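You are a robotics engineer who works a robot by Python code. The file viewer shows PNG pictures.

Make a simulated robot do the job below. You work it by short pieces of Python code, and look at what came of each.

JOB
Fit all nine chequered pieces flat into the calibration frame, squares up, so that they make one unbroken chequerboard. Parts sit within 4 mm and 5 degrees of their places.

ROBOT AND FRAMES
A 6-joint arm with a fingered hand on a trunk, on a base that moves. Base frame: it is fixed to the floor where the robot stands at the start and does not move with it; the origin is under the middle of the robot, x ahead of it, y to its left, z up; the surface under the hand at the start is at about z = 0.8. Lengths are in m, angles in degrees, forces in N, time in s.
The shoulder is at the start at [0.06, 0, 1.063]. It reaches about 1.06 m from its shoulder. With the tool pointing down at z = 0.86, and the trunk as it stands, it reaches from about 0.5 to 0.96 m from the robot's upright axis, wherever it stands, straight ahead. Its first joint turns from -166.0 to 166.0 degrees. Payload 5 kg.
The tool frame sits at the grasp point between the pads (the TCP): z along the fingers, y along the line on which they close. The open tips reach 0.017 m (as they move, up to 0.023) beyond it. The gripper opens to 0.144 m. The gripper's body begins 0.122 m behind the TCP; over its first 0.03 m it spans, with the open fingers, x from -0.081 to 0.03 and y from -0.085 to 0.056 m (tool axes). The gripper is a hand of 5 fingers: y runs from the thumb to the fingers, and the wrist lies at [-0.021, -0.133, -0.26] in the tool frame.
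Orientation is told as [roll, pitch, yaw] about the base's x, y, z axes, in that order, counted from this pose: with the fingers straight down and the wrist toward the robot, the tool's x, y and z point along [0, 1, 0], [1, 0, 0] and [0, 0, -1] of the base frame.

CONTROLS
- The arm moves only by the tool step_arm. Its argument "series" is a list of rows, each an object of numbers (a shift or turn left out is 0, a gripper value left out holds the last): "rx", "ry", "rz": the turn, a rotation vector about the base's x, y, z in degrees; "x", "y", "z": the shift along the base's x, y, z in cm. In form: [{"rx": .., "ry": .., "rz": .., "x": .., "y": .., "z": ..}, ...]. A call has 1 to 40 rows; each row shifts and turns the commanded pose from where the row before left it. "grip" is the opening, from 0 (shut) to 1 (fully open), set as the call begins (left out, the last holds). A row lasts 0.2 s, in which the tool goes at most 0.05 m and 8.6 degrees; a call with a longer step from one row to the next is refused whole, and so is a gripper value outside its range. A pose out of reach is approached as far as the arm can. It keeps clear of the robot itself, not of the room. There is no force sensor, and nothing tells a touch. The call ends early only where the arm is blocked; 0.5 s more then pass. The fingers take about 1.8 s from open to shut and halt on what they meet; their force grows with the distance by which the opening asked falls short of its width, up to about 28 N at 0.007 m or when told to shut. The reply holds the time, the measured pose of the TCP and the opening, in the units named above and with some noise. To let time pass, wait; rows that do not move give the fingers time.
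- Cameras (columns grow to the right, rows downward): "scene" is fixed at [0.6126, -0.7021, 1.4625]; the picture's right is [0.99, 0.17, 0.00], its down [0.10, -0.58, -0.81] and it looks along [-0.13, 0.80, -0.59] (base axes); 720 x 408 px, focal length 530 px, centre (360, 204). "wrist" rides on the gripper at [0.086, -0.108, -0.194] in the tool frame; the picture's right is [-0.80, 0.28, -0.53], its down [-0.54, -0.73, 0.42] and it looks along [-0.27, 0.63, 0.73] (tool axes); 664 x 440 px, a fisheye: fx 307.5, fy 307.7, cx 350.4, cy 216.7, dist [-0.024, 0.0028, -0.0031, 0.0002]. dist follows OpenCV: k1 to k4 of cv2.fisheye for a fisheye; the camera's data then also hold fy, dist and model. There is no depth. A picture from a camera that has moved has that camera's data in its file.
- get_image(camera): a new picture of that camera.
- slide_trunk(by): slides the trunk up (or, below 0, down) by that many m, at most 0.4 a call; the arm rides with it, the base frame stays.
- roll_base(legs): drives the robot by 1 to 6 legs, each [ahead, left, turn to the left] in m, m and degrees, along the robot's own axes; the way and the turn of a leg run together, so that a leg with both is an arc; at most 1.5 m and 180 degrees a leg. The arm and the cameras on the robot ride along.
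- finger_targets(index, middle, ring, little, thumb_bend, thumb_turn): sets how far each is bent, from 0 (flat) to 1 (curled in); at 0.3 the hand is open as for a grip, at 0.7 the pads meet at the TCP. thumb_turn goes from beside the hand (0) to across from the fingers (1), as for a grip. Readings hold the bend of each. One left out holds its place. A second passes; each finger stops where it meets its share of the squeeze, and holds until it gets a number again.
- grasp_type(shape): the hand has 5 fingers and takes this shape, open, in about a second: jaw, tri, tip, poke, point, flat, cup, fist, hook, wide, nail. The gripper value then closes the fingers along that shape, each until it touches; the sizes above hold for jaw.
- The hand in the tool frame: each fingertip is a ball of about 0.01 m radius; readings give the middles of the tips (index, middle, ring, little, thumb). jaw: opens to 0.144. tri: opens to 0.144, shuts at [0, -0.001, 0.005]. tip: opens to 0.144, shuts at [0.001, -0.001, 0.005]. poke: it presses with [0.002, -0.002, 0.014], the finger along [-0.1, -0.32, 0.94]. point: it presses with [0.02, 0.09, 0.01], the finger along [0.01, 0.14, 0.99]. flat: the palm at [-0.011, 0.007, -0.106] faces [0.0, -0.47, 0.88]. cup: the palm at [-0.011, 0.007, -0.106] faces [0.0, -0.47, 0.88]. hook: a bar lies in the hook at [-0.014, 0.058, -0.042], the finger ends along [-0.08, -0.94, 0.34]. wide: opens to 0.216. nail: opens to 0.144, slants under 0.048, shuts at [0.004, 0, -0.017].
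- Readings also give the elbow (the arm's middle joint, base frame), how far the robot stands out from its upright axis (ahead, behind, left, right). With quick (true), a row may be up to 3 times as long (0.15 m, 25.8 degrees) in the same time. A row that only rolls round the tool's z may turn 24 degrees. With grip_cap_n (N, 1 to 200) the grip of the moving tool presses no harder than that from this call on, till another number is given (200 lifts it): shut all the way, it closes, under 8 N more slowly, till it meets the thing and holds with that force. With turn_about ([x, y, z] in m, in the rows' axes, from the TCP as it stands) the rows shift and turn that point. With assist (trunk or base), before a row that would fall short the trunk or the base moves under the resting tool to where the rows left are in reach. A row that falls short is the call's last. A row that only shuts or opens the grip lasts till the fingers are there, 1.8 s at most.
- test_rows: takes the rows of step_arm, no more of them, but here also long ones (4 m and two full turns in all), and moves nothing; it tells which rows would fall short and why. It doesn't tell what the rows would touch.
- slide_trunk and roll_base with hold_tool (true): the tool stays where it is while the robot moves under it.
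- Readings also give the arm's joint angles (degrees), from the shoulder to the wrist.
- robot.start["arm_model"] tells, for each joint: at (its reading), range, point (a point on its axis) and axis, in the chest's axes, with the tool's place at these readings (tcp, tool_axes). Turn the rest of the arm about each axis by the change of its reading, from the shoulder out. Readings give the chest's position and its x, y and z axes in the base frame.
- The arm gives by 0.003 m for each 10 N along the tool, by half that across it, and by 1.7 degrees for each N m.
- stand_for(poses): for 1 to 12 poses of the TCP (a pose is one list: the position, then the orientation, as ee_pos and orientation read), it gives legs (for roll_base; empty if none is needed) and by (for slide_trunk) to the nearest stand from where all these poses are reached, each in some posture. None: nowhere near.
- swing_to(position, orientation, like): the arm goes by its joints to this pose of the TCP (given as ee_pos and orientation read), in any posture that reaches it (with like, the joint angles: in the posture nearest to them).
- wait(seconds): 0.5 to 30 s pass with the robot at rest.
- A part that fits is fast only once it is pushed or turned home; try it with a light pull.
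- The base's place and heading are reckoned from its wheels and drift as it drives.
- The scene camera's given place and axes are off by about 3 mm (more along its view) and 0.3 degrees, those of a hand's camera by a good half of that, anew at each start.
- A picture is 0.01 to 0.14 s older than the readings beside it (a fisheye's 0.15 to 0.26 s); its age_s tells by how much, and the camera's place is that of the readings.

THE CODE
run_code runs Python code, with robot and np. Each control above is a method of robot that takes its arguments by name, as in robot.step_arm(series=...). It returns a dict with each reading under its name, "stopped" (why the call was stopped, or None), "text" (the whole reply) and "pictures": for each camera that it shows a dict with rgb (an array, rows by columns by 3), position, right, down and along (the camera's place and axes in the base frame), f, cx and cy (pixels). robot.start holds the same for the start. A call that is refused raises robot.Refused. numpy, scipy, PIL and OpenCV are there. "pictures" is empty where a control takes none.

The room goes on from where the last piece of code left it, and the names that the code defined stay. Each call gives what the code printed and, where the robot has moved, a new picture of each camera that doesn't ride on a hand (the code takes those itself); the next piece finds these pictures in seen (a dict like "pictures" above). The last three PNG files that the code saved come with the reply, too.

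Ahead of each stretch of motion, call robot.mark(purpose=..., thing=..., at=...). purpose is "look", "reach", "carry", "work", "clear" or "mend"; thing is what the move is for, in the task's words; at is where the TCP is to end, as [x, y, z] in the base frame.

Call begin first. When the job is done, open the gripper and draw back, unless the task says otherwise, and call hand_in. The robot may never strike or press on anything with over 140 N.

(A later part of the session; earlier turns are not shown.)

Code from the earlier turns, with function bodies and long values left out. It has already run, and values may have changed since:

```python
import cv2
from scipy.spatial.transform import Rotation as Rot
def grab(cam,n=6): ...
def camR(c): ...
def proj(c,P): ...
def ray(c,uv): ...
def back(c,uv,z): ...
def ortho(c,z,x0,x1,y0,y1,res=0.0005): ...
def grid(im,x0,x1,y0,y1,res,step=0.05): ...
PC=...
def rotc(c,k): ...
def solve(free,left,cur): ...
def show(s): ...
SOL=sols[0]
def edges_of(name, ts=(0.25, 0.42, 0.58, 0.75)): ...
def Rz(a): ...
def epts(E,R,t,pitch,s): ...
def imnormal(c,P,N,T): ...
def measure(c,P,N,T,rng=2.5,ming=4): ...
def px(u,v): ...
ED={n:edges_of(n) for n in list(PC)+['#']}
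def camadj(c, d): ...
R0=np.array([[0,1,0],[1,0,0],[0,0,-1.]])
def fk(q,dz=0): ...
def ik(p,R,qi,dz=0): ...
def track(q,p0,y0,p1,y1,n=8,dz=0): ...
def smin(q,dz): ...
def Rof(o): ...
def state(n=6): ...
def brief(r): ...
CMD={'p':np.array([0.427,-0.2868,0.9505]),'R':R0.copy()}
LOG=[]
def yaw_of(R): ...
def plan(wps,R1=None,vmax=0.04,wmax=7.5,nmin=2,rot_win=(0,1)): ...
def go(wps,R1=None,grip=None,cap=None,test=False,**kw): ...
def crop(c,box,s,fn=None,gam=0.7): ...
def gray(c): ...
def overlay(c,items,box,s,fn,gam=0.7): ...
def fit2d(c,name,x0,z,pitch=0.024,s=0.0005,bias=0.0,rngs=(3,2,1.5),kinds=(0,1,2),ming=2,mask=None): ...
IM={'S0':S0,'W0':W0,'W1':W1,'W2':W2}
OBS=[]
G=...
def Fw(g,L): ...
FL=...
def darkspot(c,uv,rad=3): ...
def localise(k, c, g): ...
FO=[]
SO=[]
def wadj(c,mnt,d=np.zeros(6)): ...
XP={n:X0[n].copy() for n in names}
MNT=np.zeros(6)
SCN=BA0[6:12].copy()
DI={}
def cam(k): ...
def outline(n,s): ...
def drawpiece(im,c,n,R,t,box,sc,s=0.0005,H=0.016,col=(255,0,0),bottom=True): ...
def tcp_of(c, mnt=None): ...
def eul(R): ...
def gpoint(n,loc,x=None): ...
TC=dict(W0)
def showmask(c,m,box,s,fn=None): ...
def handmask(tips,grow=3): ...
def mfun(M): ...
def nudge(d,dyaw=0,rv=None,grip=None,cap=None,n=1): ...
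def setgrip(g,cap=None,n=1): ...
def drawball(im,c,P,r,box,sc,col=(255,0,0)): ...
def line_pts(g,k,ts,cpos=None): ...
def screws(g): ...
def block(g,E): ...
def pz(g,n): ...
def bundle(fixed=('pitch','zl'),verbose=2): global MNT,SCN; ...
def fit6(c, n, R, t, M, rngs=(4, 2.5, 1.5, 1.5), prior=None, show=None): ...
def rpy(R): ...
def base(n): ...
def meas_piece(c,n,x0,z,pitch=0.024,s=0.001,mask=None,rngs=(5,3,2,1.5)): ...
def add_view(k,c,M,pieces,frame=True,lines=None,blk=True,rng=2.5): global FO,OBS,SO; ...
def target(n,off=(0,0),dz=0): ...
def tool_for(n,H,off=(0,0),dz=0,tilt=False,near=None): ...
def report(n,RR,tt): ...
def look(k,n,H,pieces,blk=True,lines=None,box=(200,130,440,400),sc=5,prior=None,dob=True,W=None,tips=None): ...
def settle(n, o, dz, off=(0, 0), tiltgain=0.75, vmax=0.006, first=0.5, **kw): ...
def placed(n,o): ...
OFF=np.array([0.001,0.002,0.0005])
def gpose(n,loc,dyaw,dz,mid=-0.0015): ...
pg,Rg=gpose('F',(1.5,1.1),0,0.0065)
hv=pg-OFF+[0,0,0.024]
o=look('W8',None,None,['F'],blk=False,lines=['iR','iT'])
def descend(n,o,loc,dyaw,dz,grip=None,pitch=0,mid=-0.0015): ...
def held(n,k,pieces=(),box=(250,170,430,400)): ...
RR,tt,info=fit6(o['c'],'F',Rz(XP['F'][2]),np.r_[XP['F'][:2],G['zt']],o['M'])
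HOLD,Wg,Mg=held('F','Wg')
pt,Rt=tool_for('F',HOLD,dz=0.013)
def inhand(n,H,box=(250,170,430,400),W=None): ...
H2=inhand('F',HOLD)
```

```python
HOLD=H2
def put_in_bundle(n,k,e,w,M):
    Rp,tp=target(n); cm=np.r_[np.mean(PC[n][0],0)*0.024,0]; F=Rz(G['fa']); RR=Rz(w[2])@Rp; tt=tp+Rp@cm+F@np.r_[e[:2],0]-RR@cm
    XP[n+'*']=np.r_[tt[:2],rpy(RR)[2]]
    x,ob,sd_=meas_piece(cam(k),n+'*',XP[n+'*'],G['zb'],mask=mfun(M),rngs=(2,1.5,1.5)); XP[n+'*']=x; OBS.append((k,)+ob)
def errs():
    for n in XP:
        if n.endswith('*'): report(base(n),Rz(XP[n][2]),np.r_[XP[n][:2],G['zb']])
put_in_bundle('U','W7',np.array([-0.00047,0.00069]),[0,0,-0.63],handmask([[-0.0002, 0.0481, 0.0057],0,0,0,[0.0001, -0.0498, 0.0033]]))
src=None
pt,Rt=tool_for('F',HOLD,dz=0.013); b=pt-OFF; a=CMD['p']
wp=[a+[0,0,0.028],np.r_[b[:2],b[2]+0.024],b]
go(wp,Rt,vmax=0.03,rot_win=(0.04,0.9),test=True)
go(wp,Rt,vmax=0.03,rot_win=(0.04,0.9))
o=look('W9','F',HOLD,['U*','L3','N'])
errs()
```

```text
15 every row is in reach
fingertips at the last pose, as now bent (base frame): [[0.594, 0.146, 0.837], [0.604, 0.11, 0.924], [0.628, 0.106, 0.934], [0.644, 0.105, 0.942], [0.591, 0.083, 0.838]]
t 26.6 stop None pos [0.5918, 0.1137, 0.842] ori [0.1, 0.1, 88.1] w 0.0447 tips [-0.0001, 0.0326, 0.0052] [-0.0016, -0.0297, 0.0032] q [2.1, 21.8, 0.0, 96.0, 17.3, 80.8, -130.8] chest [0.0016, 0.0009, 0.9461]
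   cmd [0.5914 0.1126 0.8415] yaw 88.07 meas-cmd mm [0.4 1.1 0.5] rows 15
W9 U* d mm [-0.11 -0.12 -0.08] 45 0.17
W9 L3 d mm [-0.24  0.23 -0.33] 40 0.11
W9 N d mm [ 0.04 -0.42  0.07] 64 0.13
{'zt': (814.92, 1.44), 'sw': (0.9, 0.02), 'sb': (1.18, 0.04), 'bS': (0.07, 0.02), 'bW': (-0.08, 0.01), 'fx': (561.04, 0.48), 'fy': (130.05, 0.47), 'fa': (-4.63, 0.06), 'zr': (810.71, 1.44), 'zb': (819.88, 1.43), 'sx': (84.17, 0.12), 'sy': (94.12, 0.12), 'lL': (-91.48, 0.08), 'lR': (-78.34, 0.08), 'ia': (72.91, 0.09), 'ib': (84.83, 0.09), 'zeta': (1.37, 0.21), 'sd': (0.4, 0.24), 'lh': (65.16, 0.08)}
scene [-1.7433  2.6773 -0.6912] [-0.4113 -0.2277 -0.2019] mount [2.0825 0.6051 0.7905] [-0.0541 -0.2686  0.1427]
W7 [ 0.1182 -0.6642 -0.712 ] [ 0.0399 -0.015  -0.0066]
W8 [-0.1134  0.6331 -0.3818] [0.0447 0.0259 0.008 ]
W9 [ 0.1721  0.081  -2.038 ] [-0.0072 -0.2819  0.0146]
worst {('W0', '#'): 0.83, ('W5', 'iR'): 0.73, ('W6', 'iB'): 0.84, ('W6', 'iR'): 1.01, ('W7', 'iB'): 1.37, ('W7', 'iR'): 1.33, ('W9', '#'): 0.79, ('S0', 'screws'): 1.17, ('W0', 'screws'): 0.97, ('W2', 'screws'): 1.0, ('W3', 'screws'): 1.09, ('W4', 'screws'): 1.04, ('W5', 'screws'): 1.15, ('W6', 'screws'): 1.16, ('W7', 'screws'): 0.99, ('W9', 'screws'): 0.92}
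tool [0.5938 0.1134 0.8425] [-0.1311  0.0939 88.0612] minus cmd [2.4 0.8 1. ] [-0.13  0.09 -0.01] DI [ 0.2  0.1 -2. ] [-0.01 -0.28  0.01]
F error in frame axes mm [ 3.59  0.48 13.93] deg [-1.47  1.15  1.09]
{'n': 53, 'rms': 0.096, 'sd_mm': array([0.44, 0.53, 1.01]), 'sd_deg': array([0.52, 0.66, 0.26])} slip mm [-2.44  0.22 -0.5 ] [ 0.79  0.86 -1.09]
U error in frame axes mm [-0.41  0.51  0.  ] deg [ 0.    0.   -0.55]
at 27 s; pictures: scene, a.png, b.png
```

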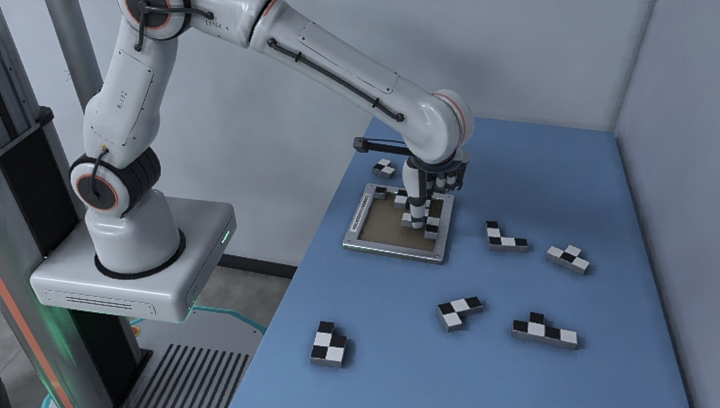

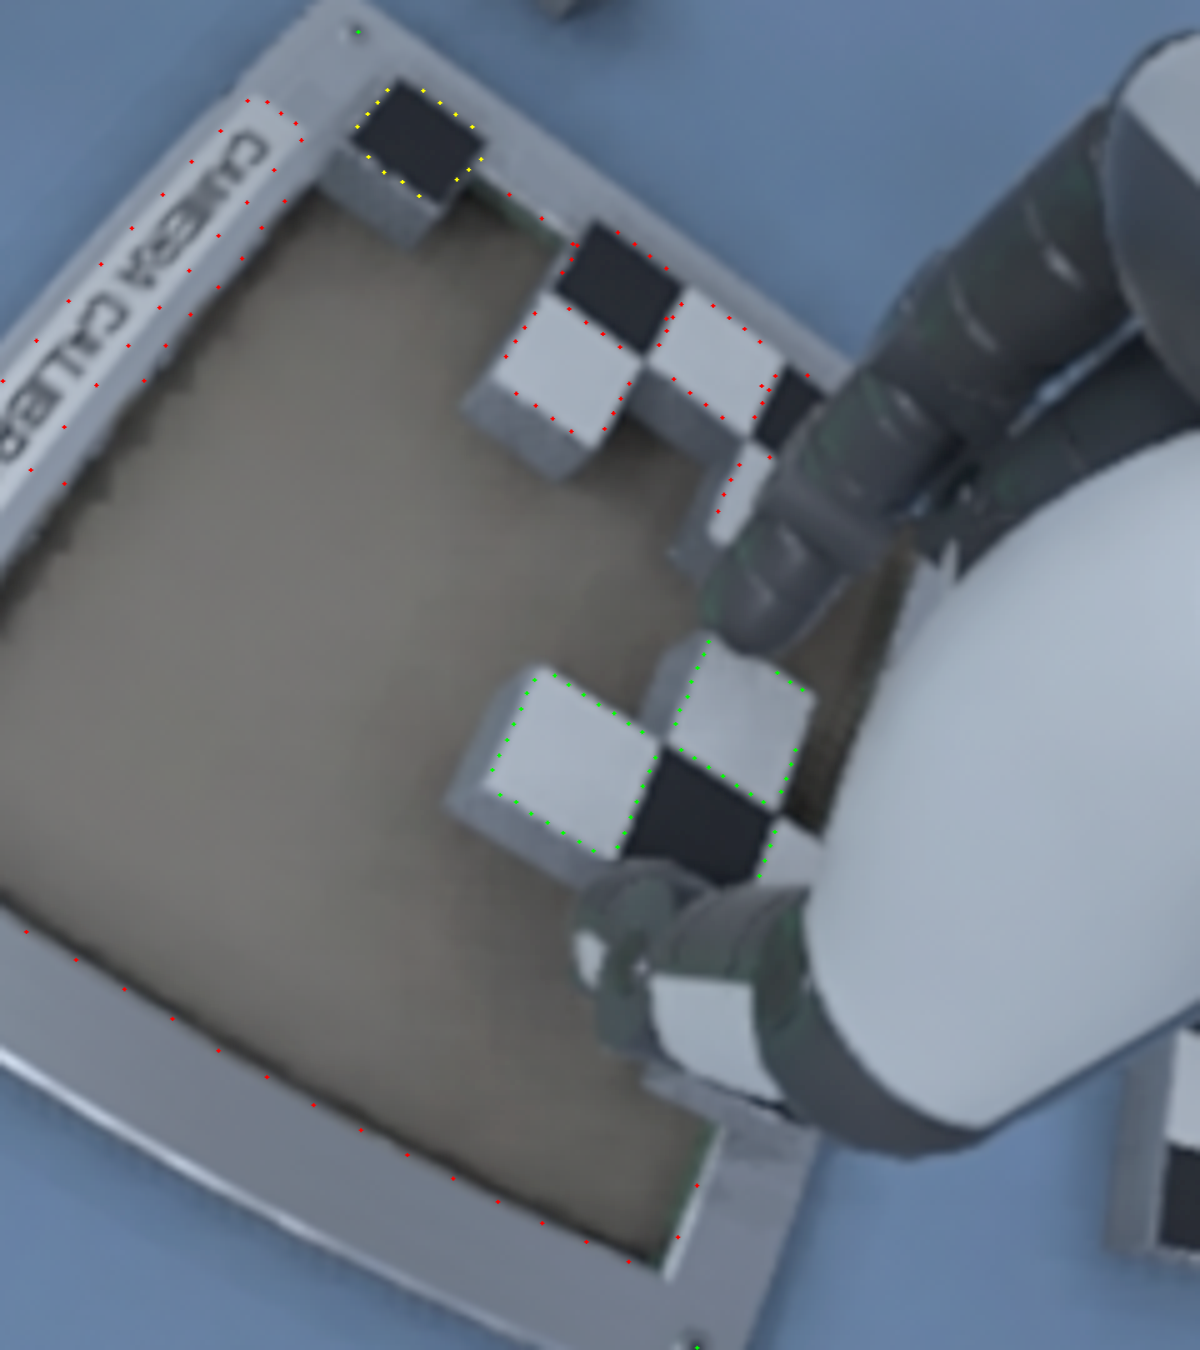

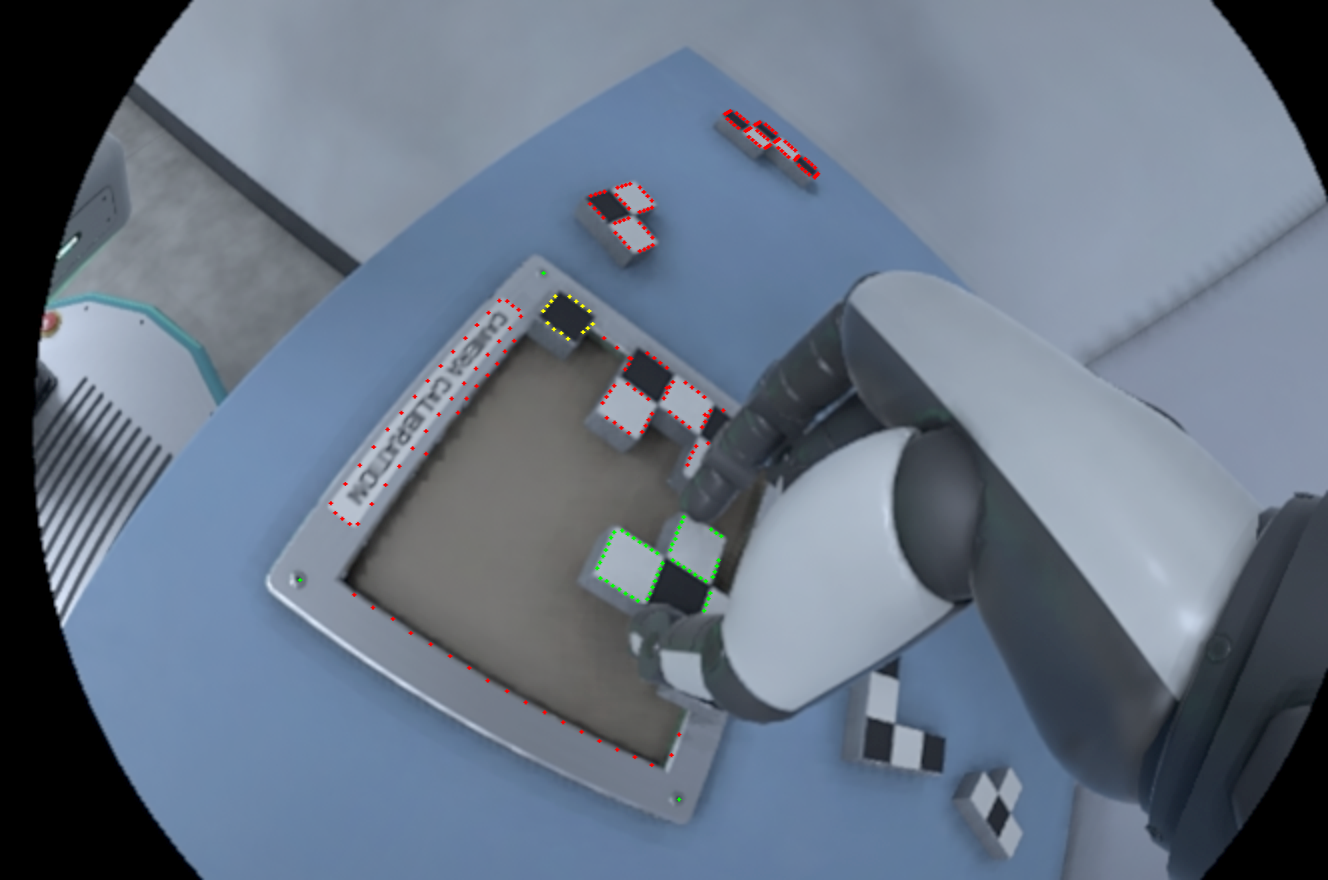

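```python
import io,contextlib
def handmask(tips,grow=3):
    m=np.zeros((440,664),np.uint8); c=wadj(TC,MNT); it=np.array(tips[0]); th=np.array(tips[4])
    def caps(a,b,ra,rb):
        for t in np.linspace(0,1,14):
            P=a*(1-t)+b*t; uv=proj(c,P); rr=307*(ra*(1-t)+rb*t)/np.linalg.norm(P-c['position'])
            cv2.circle(m,(int(uv[0]),int(uv[1])),int(rr+grow),1,-1)
    base_=np.array([0.0,-0.035,-0.135]); mcp=np.array([0.001,-0.042+0.42*th[1],-0.066]); ip=np.array([0.002,-0.02+0.75*th[1],-0.026])
    caps(th,ip,0.0105,0.012); caps(ip,mcp,0.0115,0.014); caps(mcp+[0,0.004,-0.012],base_,0.016,0.021)
    k1=np.array([0.008,0.04+0.45*it[1],-0.045]); k0=np.array([0.01,0.035,-0.1])
    caps(it,k1,0.0092,0.011); caps(k1,k0,0.011,0.016)
    cv2.fillPoly(m,[np.array([(376,262),(385,225),(420,140),(440,130),(475,140),(664,240),(664,440),(565,440),(565,405),(515,374),(482,308),(420,300)])],1)
    sh=(th[1]+0.053)*np.array([0,-1.0])*400
    poly=np.array([(353,322),(360,305),(365,285),(371,266),(385,245),(430,260),(420,330)],float)+sh+np.array([-1,0])*max(0,th[1]+0.053)*50
    cv2.fillPoly(m,[poly.astype(int)],1)
    yy,xx=np.mgrid[:440,:664]; m[np.hypot(xx-350.4,yy-216.7)>326]=1
    return m>0
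def hull_mask(m,c,cells,R,t,z0,z1,half=0.0122):
    for cc_ in cells:
        L=np.array([[cc_[0]*0.024+i*half,cc_[1]*0.024+j*half,z] for i in(-1,1) for j in(-1,1) for z in(z0,z1)])
        cv2.fillConvexPoly(m,cv2.convexHull(np.round(proj(c,L@R.T+t)-0.5).astype(np.int32)),1)
def in_frame(): return [base(n) for n in XP if n.endswith('*')]
VIEW={}
def add_view(k,c,M,pieces,frame=True,lines=None,blk=True,rng=2.5,inside=None):
    global OBS,FO,SO
    IM[k]=c; gray(c); DI.setdefault(k,np.zeros(6)); cc=cam(k); M=np.zeros(c['rgb'].shape[:2],bool) if M is None else M; mf=mfun(M)
    inside=in_frame() if inside is None else inside; VIEW[k]=(M,pieces,lines,blk,inside)
    OBS=[o for o in OBS if o[0]!=k]; FO=[o for o in FO if o[0]!=k]; SO=[o for o in SO if o[0]!=k]; its=[]
    occ={(0,6)}|{x for n in inside for x in SOL[n][3]}; M2=np.zeros(M.shape,np.uint8)
    for n in inside: hull_mask(M2,cc,PC[n][0],Rz(XP[n+'*'][2]),np.r_[XP[n+'*'][:2],G['zb']],0,-0.011)
    hull_mask(M2,cc,[(0,0)],Rz(G['fa']),Fw(G,[-0.06,0.072,G['zb']]),0,-0.011)
    mf2=mfun((cv2.dilate(M2,np.ones((5,5),np.uint8))>0)|M)
    for n in pieces:
        b=base(n); keep=ED[b]
        if n.endswith('*'):
            kk,ox,oy=SOL[b][:3]; nb=np.round((keep[:,:2]+0.5*keep[:,4:6])@Rz(90*kk)[:2,:2].T+[ox,oy]).astype(int)
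            ED[b]=keep[[not(e[6]==2 and tuple(q) in occ) for e,q in zip(keep,nb)]]
        try: x,o,sd_=meas_piece(cc,n,XP[n],pz(G,n),mask=mf,rngs=(rng,1.5,1.5) if n.endswith('*') else (5,3,2,1.5))
        finally: ED[b]=keep
        if len(o[1])>9: OBS.append((k,)+o); its.append((o[2],(255,0,0)))
        print(k,n,'d mm',np.round((x-XP[n])*[1000,1000,1],2),len(o[1]),round(sd_,2))
    if frame:
        for ln in (lines if lines is not None else FL):
            P,N,T=line_pts(G,ln,FL[ln][1],cc['position']); m,nn,ok,st=measure(cc,P,N,T,rng,1.0); ok&=mf2(P,m)
            if ok.sum()>1: FO.append((k,ln,FL[ln][1][ok],m[ok],nn[ok],np.minimum(st[ok]/12,1))); its+=[(m[ok],(255,0,0))]
        if blk:
            E=ED['#']
            if 'L3' in inside: E=E[(E[:,4]<0)|(E[:,5]>0)]
            P,N,T=block(G,E); m,nn,ok,st=measure(cc,P,N,T,rng,1.0); ok&=mf(P,m)
            if ok.sum()>3: FO.append((k,'#',E[ok],m[ok],nn[ok],np.minimum(st[ok]/12,1))); its+=[(m[ok],(255,255,0))]
        uv=proj(cc,screws(G)); ids=[i for i in range(4) if mf2(None,uv[i:i+1])[0] and 6<uv[i,0]<M.shape[1]-6 and 6<uv[i,1]<M.shape[0]-6]
        if ids:
            sp=np.array([darkspot(cc,uv[i],rng)[0] for i in ids]); SO.append((k,ids,sp)); its+=[(sp,(0,255,0))]
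    return its
PRI=[0.0011,0.18]
def bundle(fixed=('pitch','zl'),verbose=2):
    global MNT,SCN
    gk=[k for k in G if k not in fixed]; wk=[k for k in IM if k[0]=='W']; pk=[n for n in XP if any(o[1]==n for o in OBS)]
    v0=np.r_[[G[k] for k in gk],SCN,MNT,np.concatenate([DI.get(k,np.zeros(6)) for k in wk]),np.concatenate([XP[n] for n in pk])]
    def unpack(v):
        g=dict(G); g.update(zip(gk,v)); o=len(gk); scn=v[o:o+6]; mnt=v[o+6:o+12]; o+=12
        di={k:v[o+6*i:o+6*i+6] for i,k in enumerate(wk)}; o+=6*len(wk)
        return g,scn,mnt,di,{n:v[o+3*i:o+3*i+3] for i,n in enumerate(pk)}
    def f(v,ret=False):
        g,scn,mnt,di,xp=unpack(v); cams={k:(wadj(IM[k],mnt,di[k]) if k[0]=='W' else camadj(IM[k],scn)) for k in IM}; out=[]; lab=[]
        for k,n,E,m,nn,w in OBS:
            x=xp[n]; P,_,_=epts(E,Rz(x[2]),np.array([x[0],x[1],pz(g,n)]),g['pitch'],np.where(E[:,6:7]==1,g['sw'],g['sb']))
            out.append((((m-proj(cams[k],P))*nn).sum(1)-g['b'+k[0]])*w/0.3); lab.append((k,n))
        for k,ln,ts,m,nn,w in FO:
            P=block(g,ts)[0] if ln=='#' else line_pts(g,ln,ts,IM[k]['position'])[0]
            out.append((((m-proj(cams[k],P))*nn).sum(1)-g['b'+k[0]])*w/(0.4 if ln[0]!='i' else 0.8)/(2 if k[0]=='S' else 1)); lab.append((k,ln))
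        for k,ids,sp in SO: out.append((proj(cams[k],screws(g)[ids])-sp).ravel()/0.7); lab.append((k,'screws'))
        if ret: return dict(zip(lab,out))
        out+=[scn[:3]/0.003,scn[3:]/np.radians(0.25),mnt[:3]/0.0015,mnt[3:]/np.radians(0.17)]; lab+=[None]*4
        for k in wk: out+=[di[k][:3]/PRI[0],di[k][3:]/np.radians(PRI[1])]; lab+=[(k,None)]*2
        f.lab=lab; f.len=[len(o) for o in out]
        return np.concatenate(out)
    r0=f(v0); S=np.zeros((len(r0),len(v0)),bool); o=0; ng=len(gk)+12
    for l,n in zip(f.lab,f.len):
        S[o:o+n,:ng]=True
        if l and l[0] in wk: i=ng+6*wk.index(l[0]); S[o:o+n,i:i+6]=True
        if l and l[1] in pk: i=ng+6*len(wk)+3*pk.index(l[1]); S[o:o+n,i:i+3]=True
        o+=n
    groups=[[i] for i in range(ng)]+[[ng+6*j+i for j in range(len(wk))] for i in range(6)]+[[ng+6*len(wk)+3*j+i for j in range(len(pk))] for i in range(3)]
    v=v0.copy()
    for it in range(8):
        r0=f(v)
        if it<2:
            J=np.zeros(S.shape)
            for gr in groups:
                vv=v.copy(); vv[gr]+=1e-6; d=(f(vv)-r0)/1e-6; J[:,gr]=d[:,None]*S[:,gr]
        w=(1+(r0/1.5)**2)**-0.35; Jw=J*w[:,None]; sc=np.linalg.norm(Jw,axis=0)+1e-9; A=(Jw/sc).T@(Jw/sc)+1e-10*np.eye(len(v))
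        dv=-np.linalg.solve(A,(Jw/sc).T@(r0*w))/sc; v+=dv
        if np.abs(J@dv).max()<0.02: break
    sd=np.sqrt(np.diag(np.linalg.inv(A)))/sc
    g,SCN,MNT,di,xp=unpack(v); G.update(g); DI.update(di); XP.update(xp)
    if verbose:
        print({k:round(float(G[k])*(1 if k in('fa','bS','bW') else 1000),2) for k,s in zip(gk,sd)})
        print('mount',MNT[:3]*1000,np.degrees(MNT[3:]))
        print('worst',{k:round(float(np.sqrt(np.mean(x**2))),2) for k,x in f(v,True).items() if len(x) and np.sqrt(np.mean(x**2))>0.9})
def rehold(H,m_old):
    # the same pose relative to the camera, after the mount estimate has changed
    c0=wadj(TC,m_old); c1=wadj(TC,MNT); A=camR(c1).T@camR(c0); return A@H[0],c1['position']+A@(H[1]-c0['position'])
_look=look
def look(k,n,H,*a,**kw):
    m=MNT.copy(); o=_look(k,n,H,*a,**kw); return o
o=look('W9','F',HOLD,['U*','L3','N','V','T'],W=IM['W9']); errs()
```

```text
W9 U* d mm [ 0.01 -0.16  0.09] 44 0.2
W9 L3 d mm [-0.13  0.06 -0.18] 40 0.12
W9 N d mm [-0.1  -0.37  0.13] 64 0.12
W9 V d mm [-0.03 -0.03 -0.  ] 46 0.15
W9 T d mm [ 0.07 -0.14  0.07] 52 0.09
{'zt': 814.91, 'sw': 0.9, 'sb': 1.16, 'bS': 0.07, 'bW': -0.07, 'fx': 560.88, 'fy': 129.97, 'fa': -4.6, 'zr': 810.6, 'zb': 819.81, 'sx': 84.21, 'sy': 94.08, 'lL': -91.51, 'lR': -78.38, 'ia': 73.01, 'ib': 84.8, 'zeta': 1.44, 'sd': 0.43, 'lh': 65.12}
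mount [2.1472 0.8736 0.6235] [-0.033  -0.2589  0.1129]
worst {('W6', 'iR'): 0.93, ('W7', 'iB'): 1.15, ('W7', 'iR'): 1.11, ('W5', 'screws'): 0.96, ('W6', 'screws'): 0.98, ('W9', 'screws'): 0.95}
tool [0.5936 0.1139 0.8416] [-0.0165  0.0291 88.1434] minus cmd [2.2 1.4 0.1] [-0.02  0.03  0.07] DI [ 0.5  0.3 -2.8] [ 0.06 -0.17  0.1 ]
F error in frame axes mm [ 3.65  0.95 13.23] deg [-1.41  1.27  1.19]
{'n': 55, 'rms': 0.096, 'sd_mm': array([0.43, 0.55, 1.04]), 'sd_deg': array([0.54, 0.61, 0.22])} slip mm [-2.64  0.06 -0.59] [ 0.8   0.86 -1.14]
U error in frame axes mm [-0.6   0.48  0.  ] deg [ 0.    0.   -0.52]
at 27 s; pictures: a.png, b.png
```

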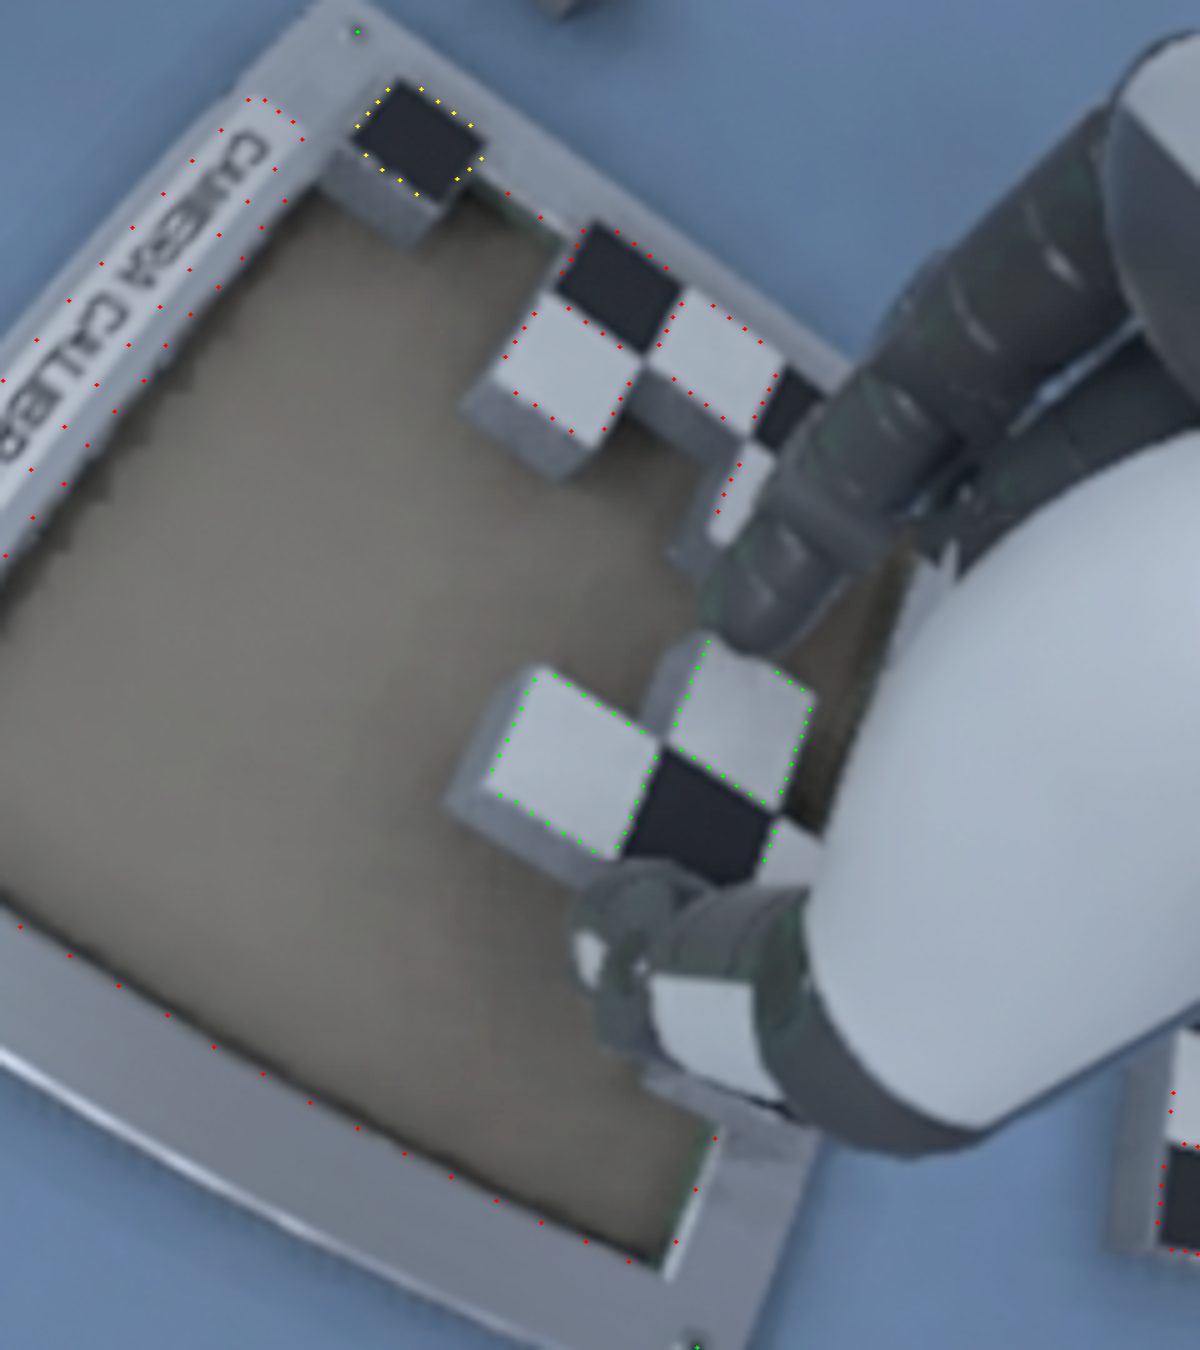

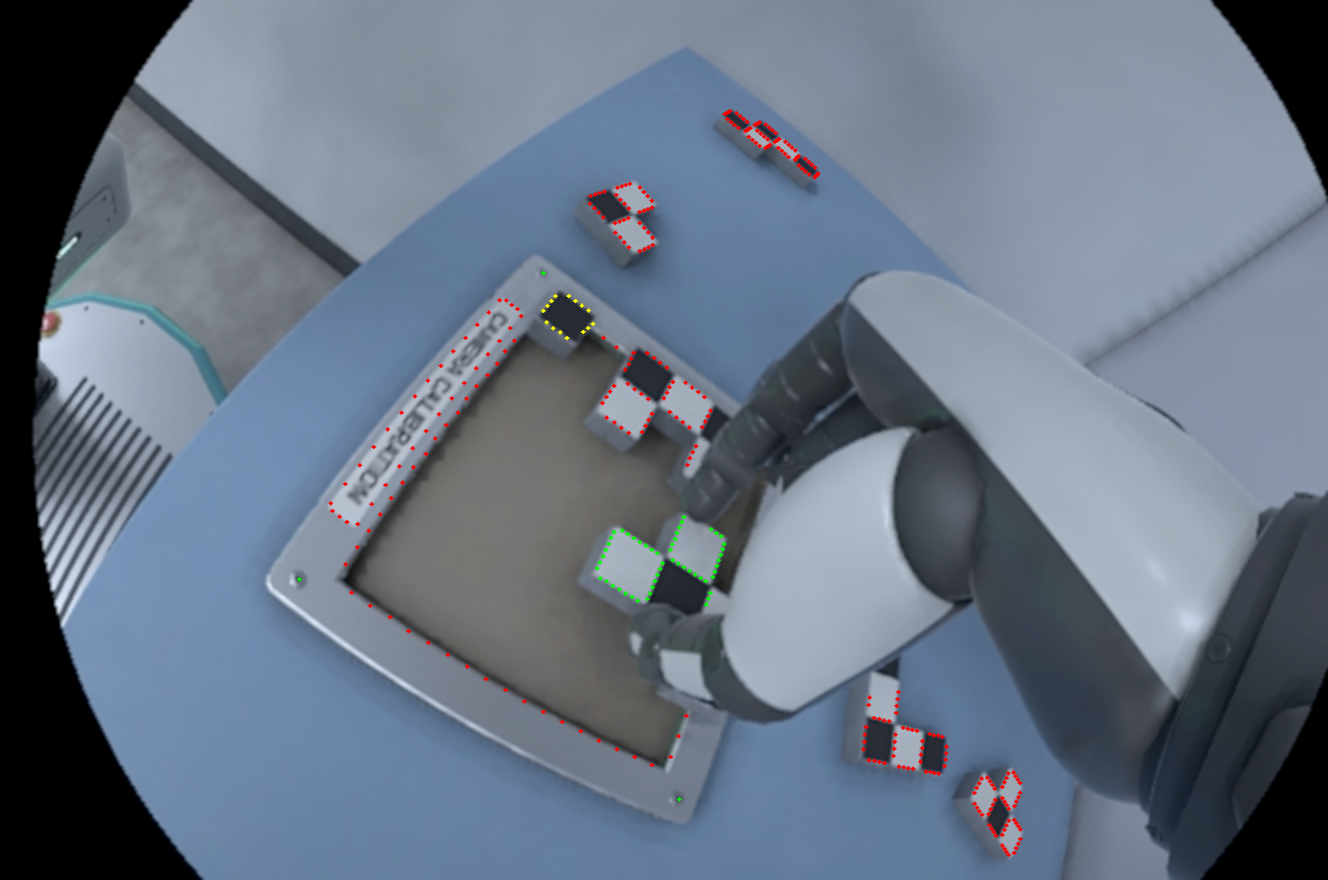

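```python
HOLD=o['H']
settle('F',o,0.008,off=(-0.0002,0))
o=look('W10','F',HOLD,['U*','L3','N','V','T'],dob=False)
```

```text
move mm [-3.85 -0.59 -5.22] turn [ 1.06 -0.96 -1.19]
t 27.4 stop None pos [0.5879, 0.1129, 0.837] ori [-0.8, -0.9, 86.7] w 0.0447 tips [-0.0001, 0.0326, 0.0052] [-0.0016, -0.0297, 0.0032] q [2.7, 20.6, 0.0, 98.8, 20.0, 78.3, -131.6] chest [0.0016, 0.0009, 0.946]
   cmd [0.5876 0.112  0.8363] yaw 86.89 meas-cmd mm [0.3 0.9 0.7] rows 2
W10 U* d mm [ 0.04 -0.15  0.16] 39 0.2
W10 L3 d mm [-0.08 -0.01  0.02] 40 0.12
W10 N d mm [-0.07 -0.28  0.03] 64 0.16
W10 V d mm [-0.15 -0.04  0.  ] 46 0.21
W10 T d mm [ 0.05 -0.13  0.14] 52 0.09
tool [0.589  0.1134 0.8373] [-0.8981 -0.8708 86.8676] minus cmd [1.4 1.5 1. ] [ 0.1   0.15 -0.02] DI [ 0.3 -0.  -0.3] [ 0.01 -0.01 -0.1 ]
F error in frame axes mm [-0.6  -0.08  8.93] deg [-0.48  0.48 -0.11]
{'n': 55, 'rms': 0.1, 'sd_mm': array([0.46, 0.56, 1.03]), 'sd_deg': array([0.54, 0.61, 0.22])} slip mm [-0.18 -0.26  0.05] [0.   0.05 0.01]
at 27 s; pictures: scene, a.png, b.png
```

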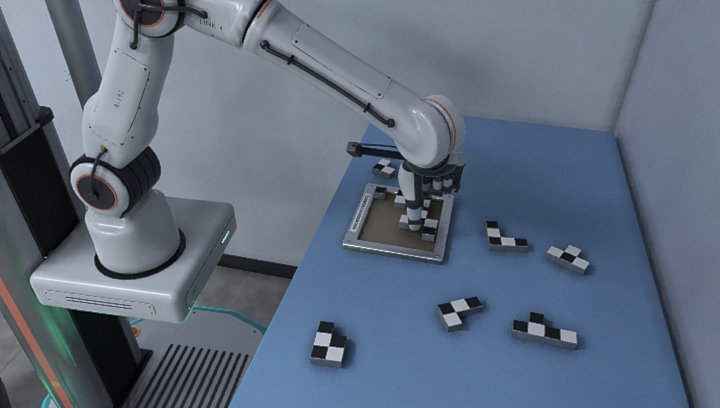

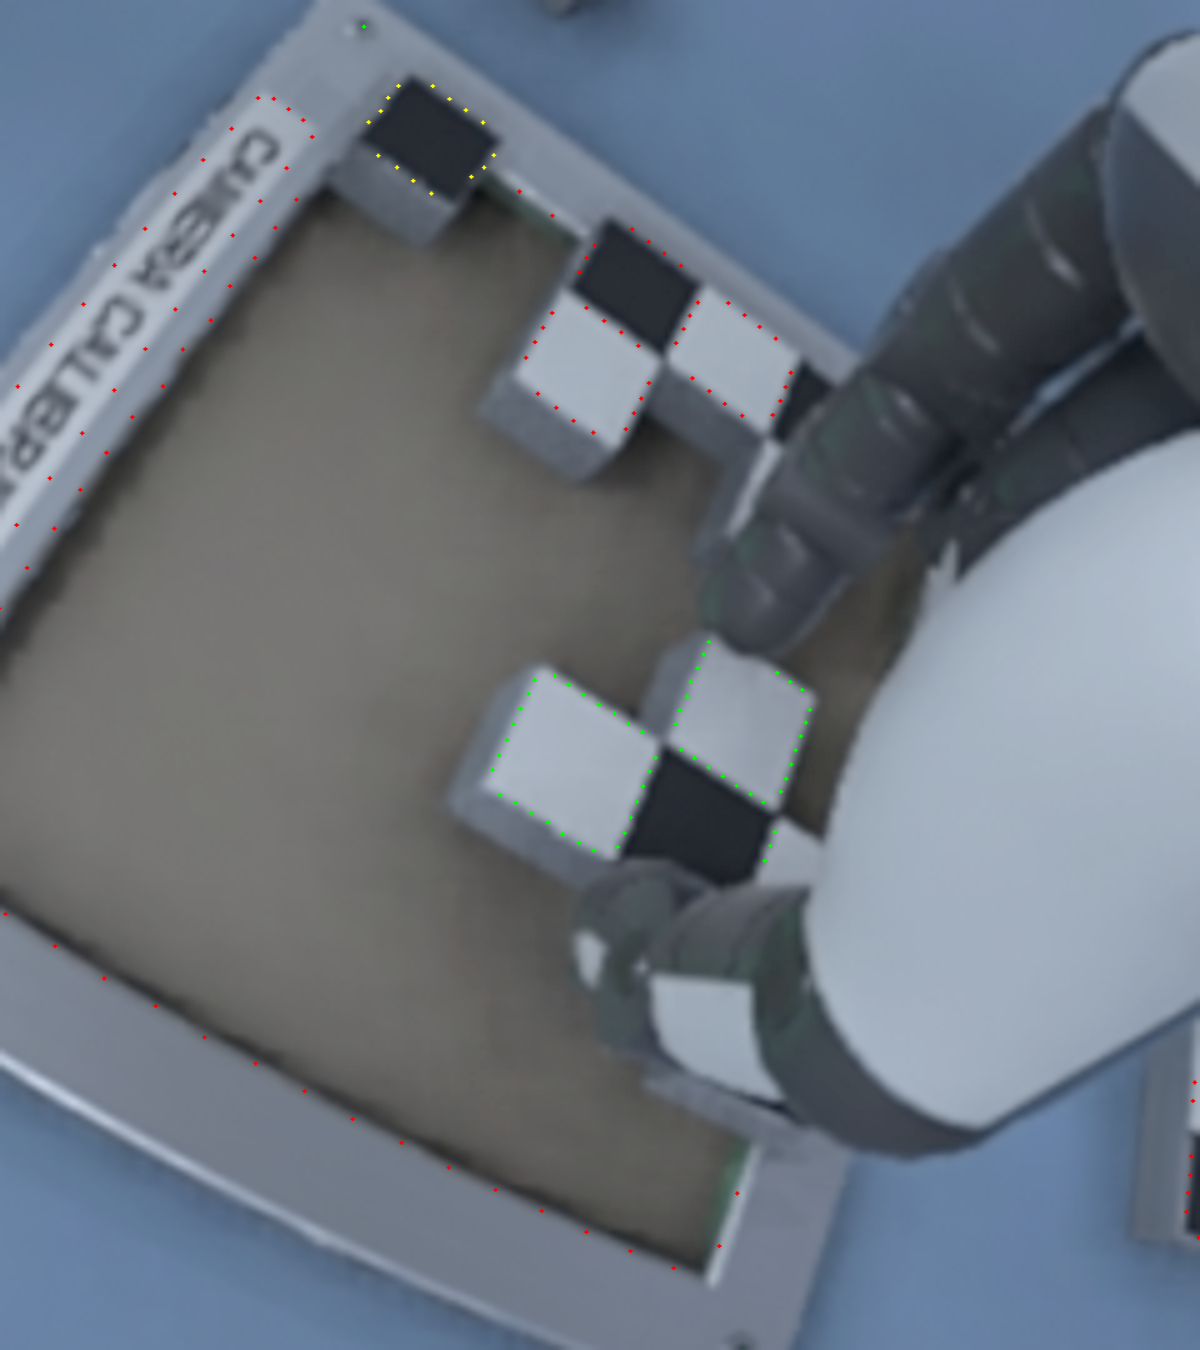

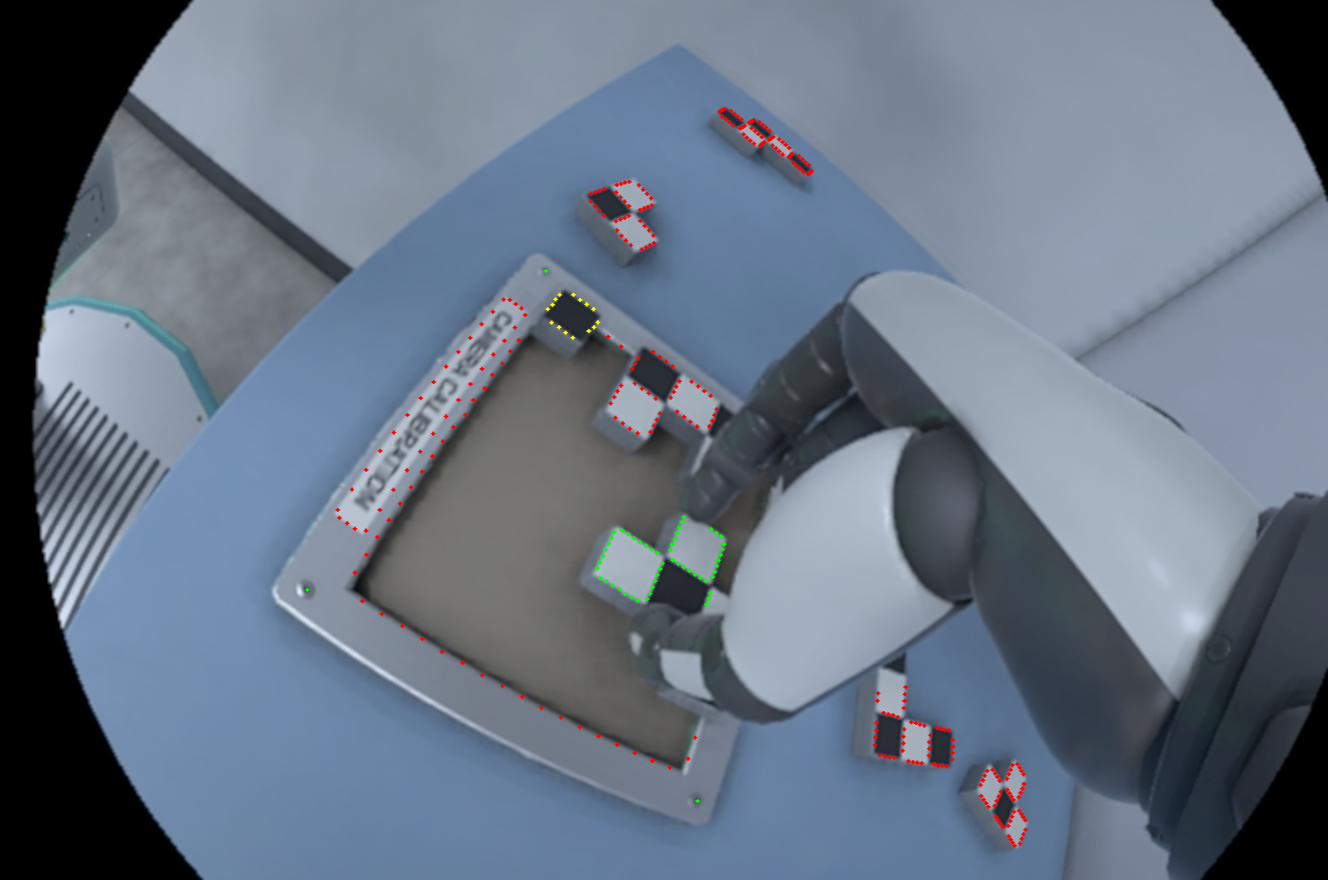

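```python
HOLD=o['H']
settle('F',o,-0.0002,off=(0.0001,0),tiltgain=0.5,vmax=0.005)
o=look('W11','F',HOLD,['U*','L3','N','V','T'],dob=False)
```

```text
move mm [ 0.64 -0.03 -9.14] turn [ 0.24 -0.24  0.11]
t 28.1 stop None pos [0.5892, 0.1135, 0.8281] ori [-1.2, -1.0, 86.8] w 0.0447 tips [-0.0001, 0.0326, 0.0052] [-0.0016, -0.0297, 0.0032] q [2.7, 21.1, 0.0, 99.5, 21.0, 76.9, -132.2] chest [0.0016, 0.0008, 0.9461]
   cmd [0.5882 0.112  0.8272] yaw 87.00 meas-cmd mm [1.  1.5 0.9] rows 2
W11 U* d mm [-0.01 -0.11  0.01] 40 0.16
W11 L3 d mm [-0.    0.03 -0.03] 40 0.12
W11 N d mm [-0.06  0.01 -0.16] 64 0.09
W11 V d mm [-0.1  -0.03  0.01] 46 0.21
W11 T d mm [ 0.07 -0.08  0.07] 52 0.1
tool [0.5898 0.1135 0.8308] [-1.3054 -0.9237 86.913 ] minus cmd [1.6 1.6 3.6] [-0.06  0.34 -0.09] DI [-0.6  0.4  3. ] [-0.05 -0.1  -0.03]
F error in frame axes mm [0.   0.06 2.84] deg [-0.38  0.2   0.02]
{'n': 55, 'rms': 0.108, 'sd_mm': array([0.49, 0.58, 1.05]), 'sd_deg': array([0.54, 0.61, 0.22])} slip mm [ 0.06  0.07 -0.23] [-0.05  0.13 -0.09]
at 28 s; pictures: scene, a.png, b.png
```

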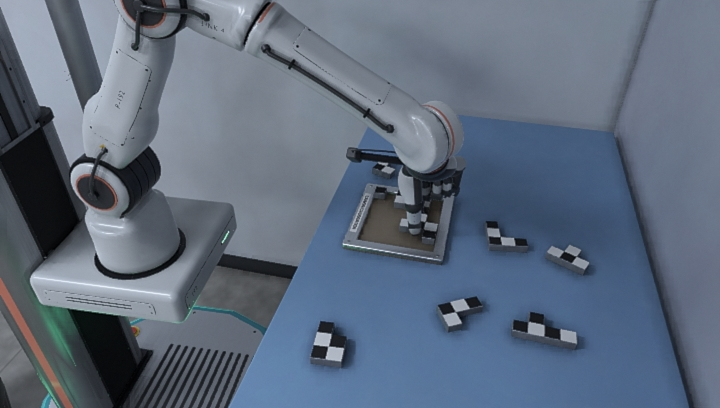

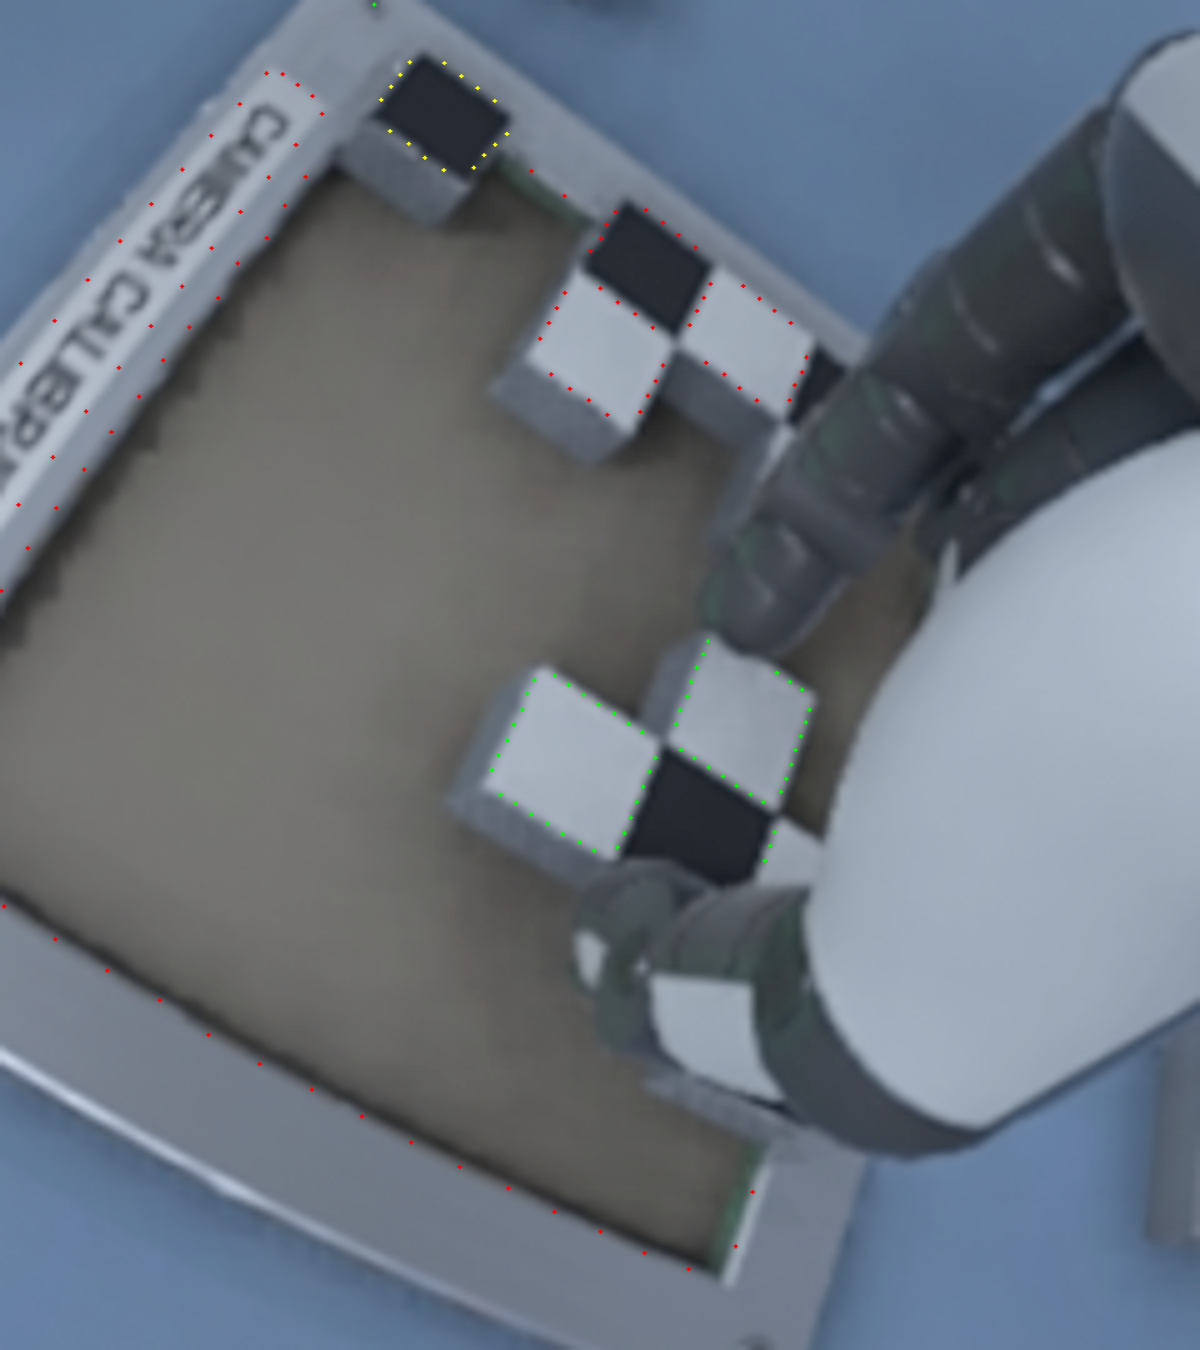

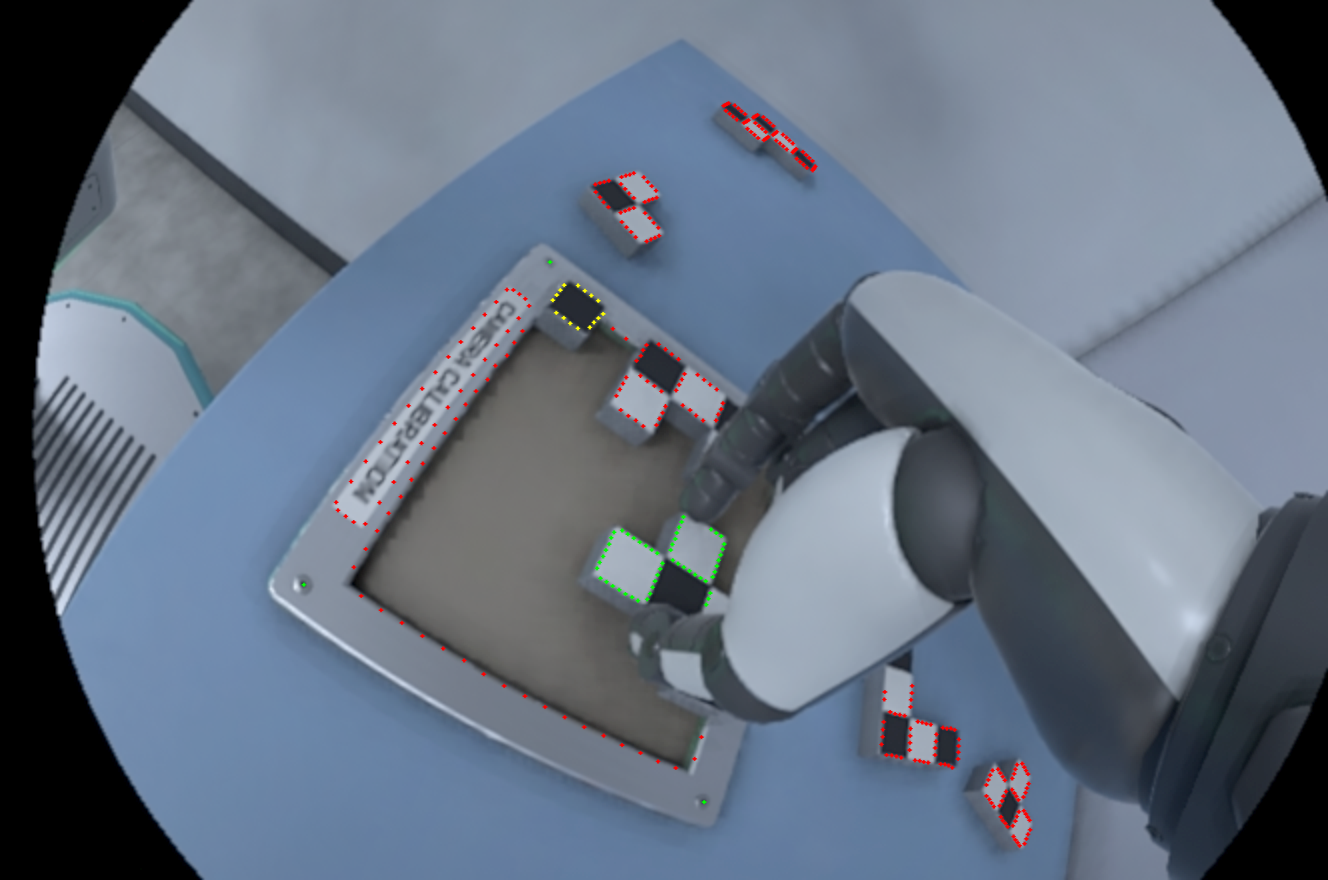

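```python
r=robot.wait(seconds=0.5); LOG.append(r); brief(r)
def drop_view(k):
    global OBS,FO,SO
    OBS=[o for o in OBS if o[0]!=k]; FO=[o for o in FO if o[0]!=k]; SO=[o for o in SO if o[0]!=k]; IM.pop(k,None); DI.pop(k,None)
drop_view('W11')
o=look('W11','F',HOLD,['U*','L3','N','V','T'],dob=False)
```

```text
t 28.6 stop None pos [0.5891, 0.1136, 0.8283] ori [-1.2, -0.9, 86.8] w 0.0447 tips [-0.0001, 0.0326, 0.0052] [-0.0016, -0.0297, 0.0032] q [2.7, 21.0, 0.0, 99.6, 21.1, 76.8, -132.3] chest [0.0016, 0.0009, 0.946]
W11 U* d mm [ 0.   -0.11 -0.34] 39 0.19
W11 L3 d mm [-0.12  0.1  -0.09] 40 0.11
W11 N d mm [-0.03 -0.22  0.04] 64 0.12
W11 V d mm [-0.12 -0.05  0.07] 46 0.18
W11 T d mm [ 0.05 -0.08  0.09] 52 0.1
tool [0.5897 0.1137 0.8283] [-1.3144 -0.9277 86.8963] minus cmd [1.5 1.7 1.1] [-0.07  0.33 -0.1 ] DI [-0.5  0.5  0.5] [-0.05 -0.05 -0.06]
F error in frame axes mm [ 0.05  0.46 -0.06] deg [-0.38 -0.32 -0.1 ]
{'n': 56, 'rms': 0.102, 'sd_mm': array([0.48, 0.57, 1.03]), 'sd_deg': array([0.49, 0.63, 0.22])} slip mm [-0.13  0.22 -0.03] [-0.02 -0.38  0.  ]
at 29 s; pictures: scene, a.png, b.png
```

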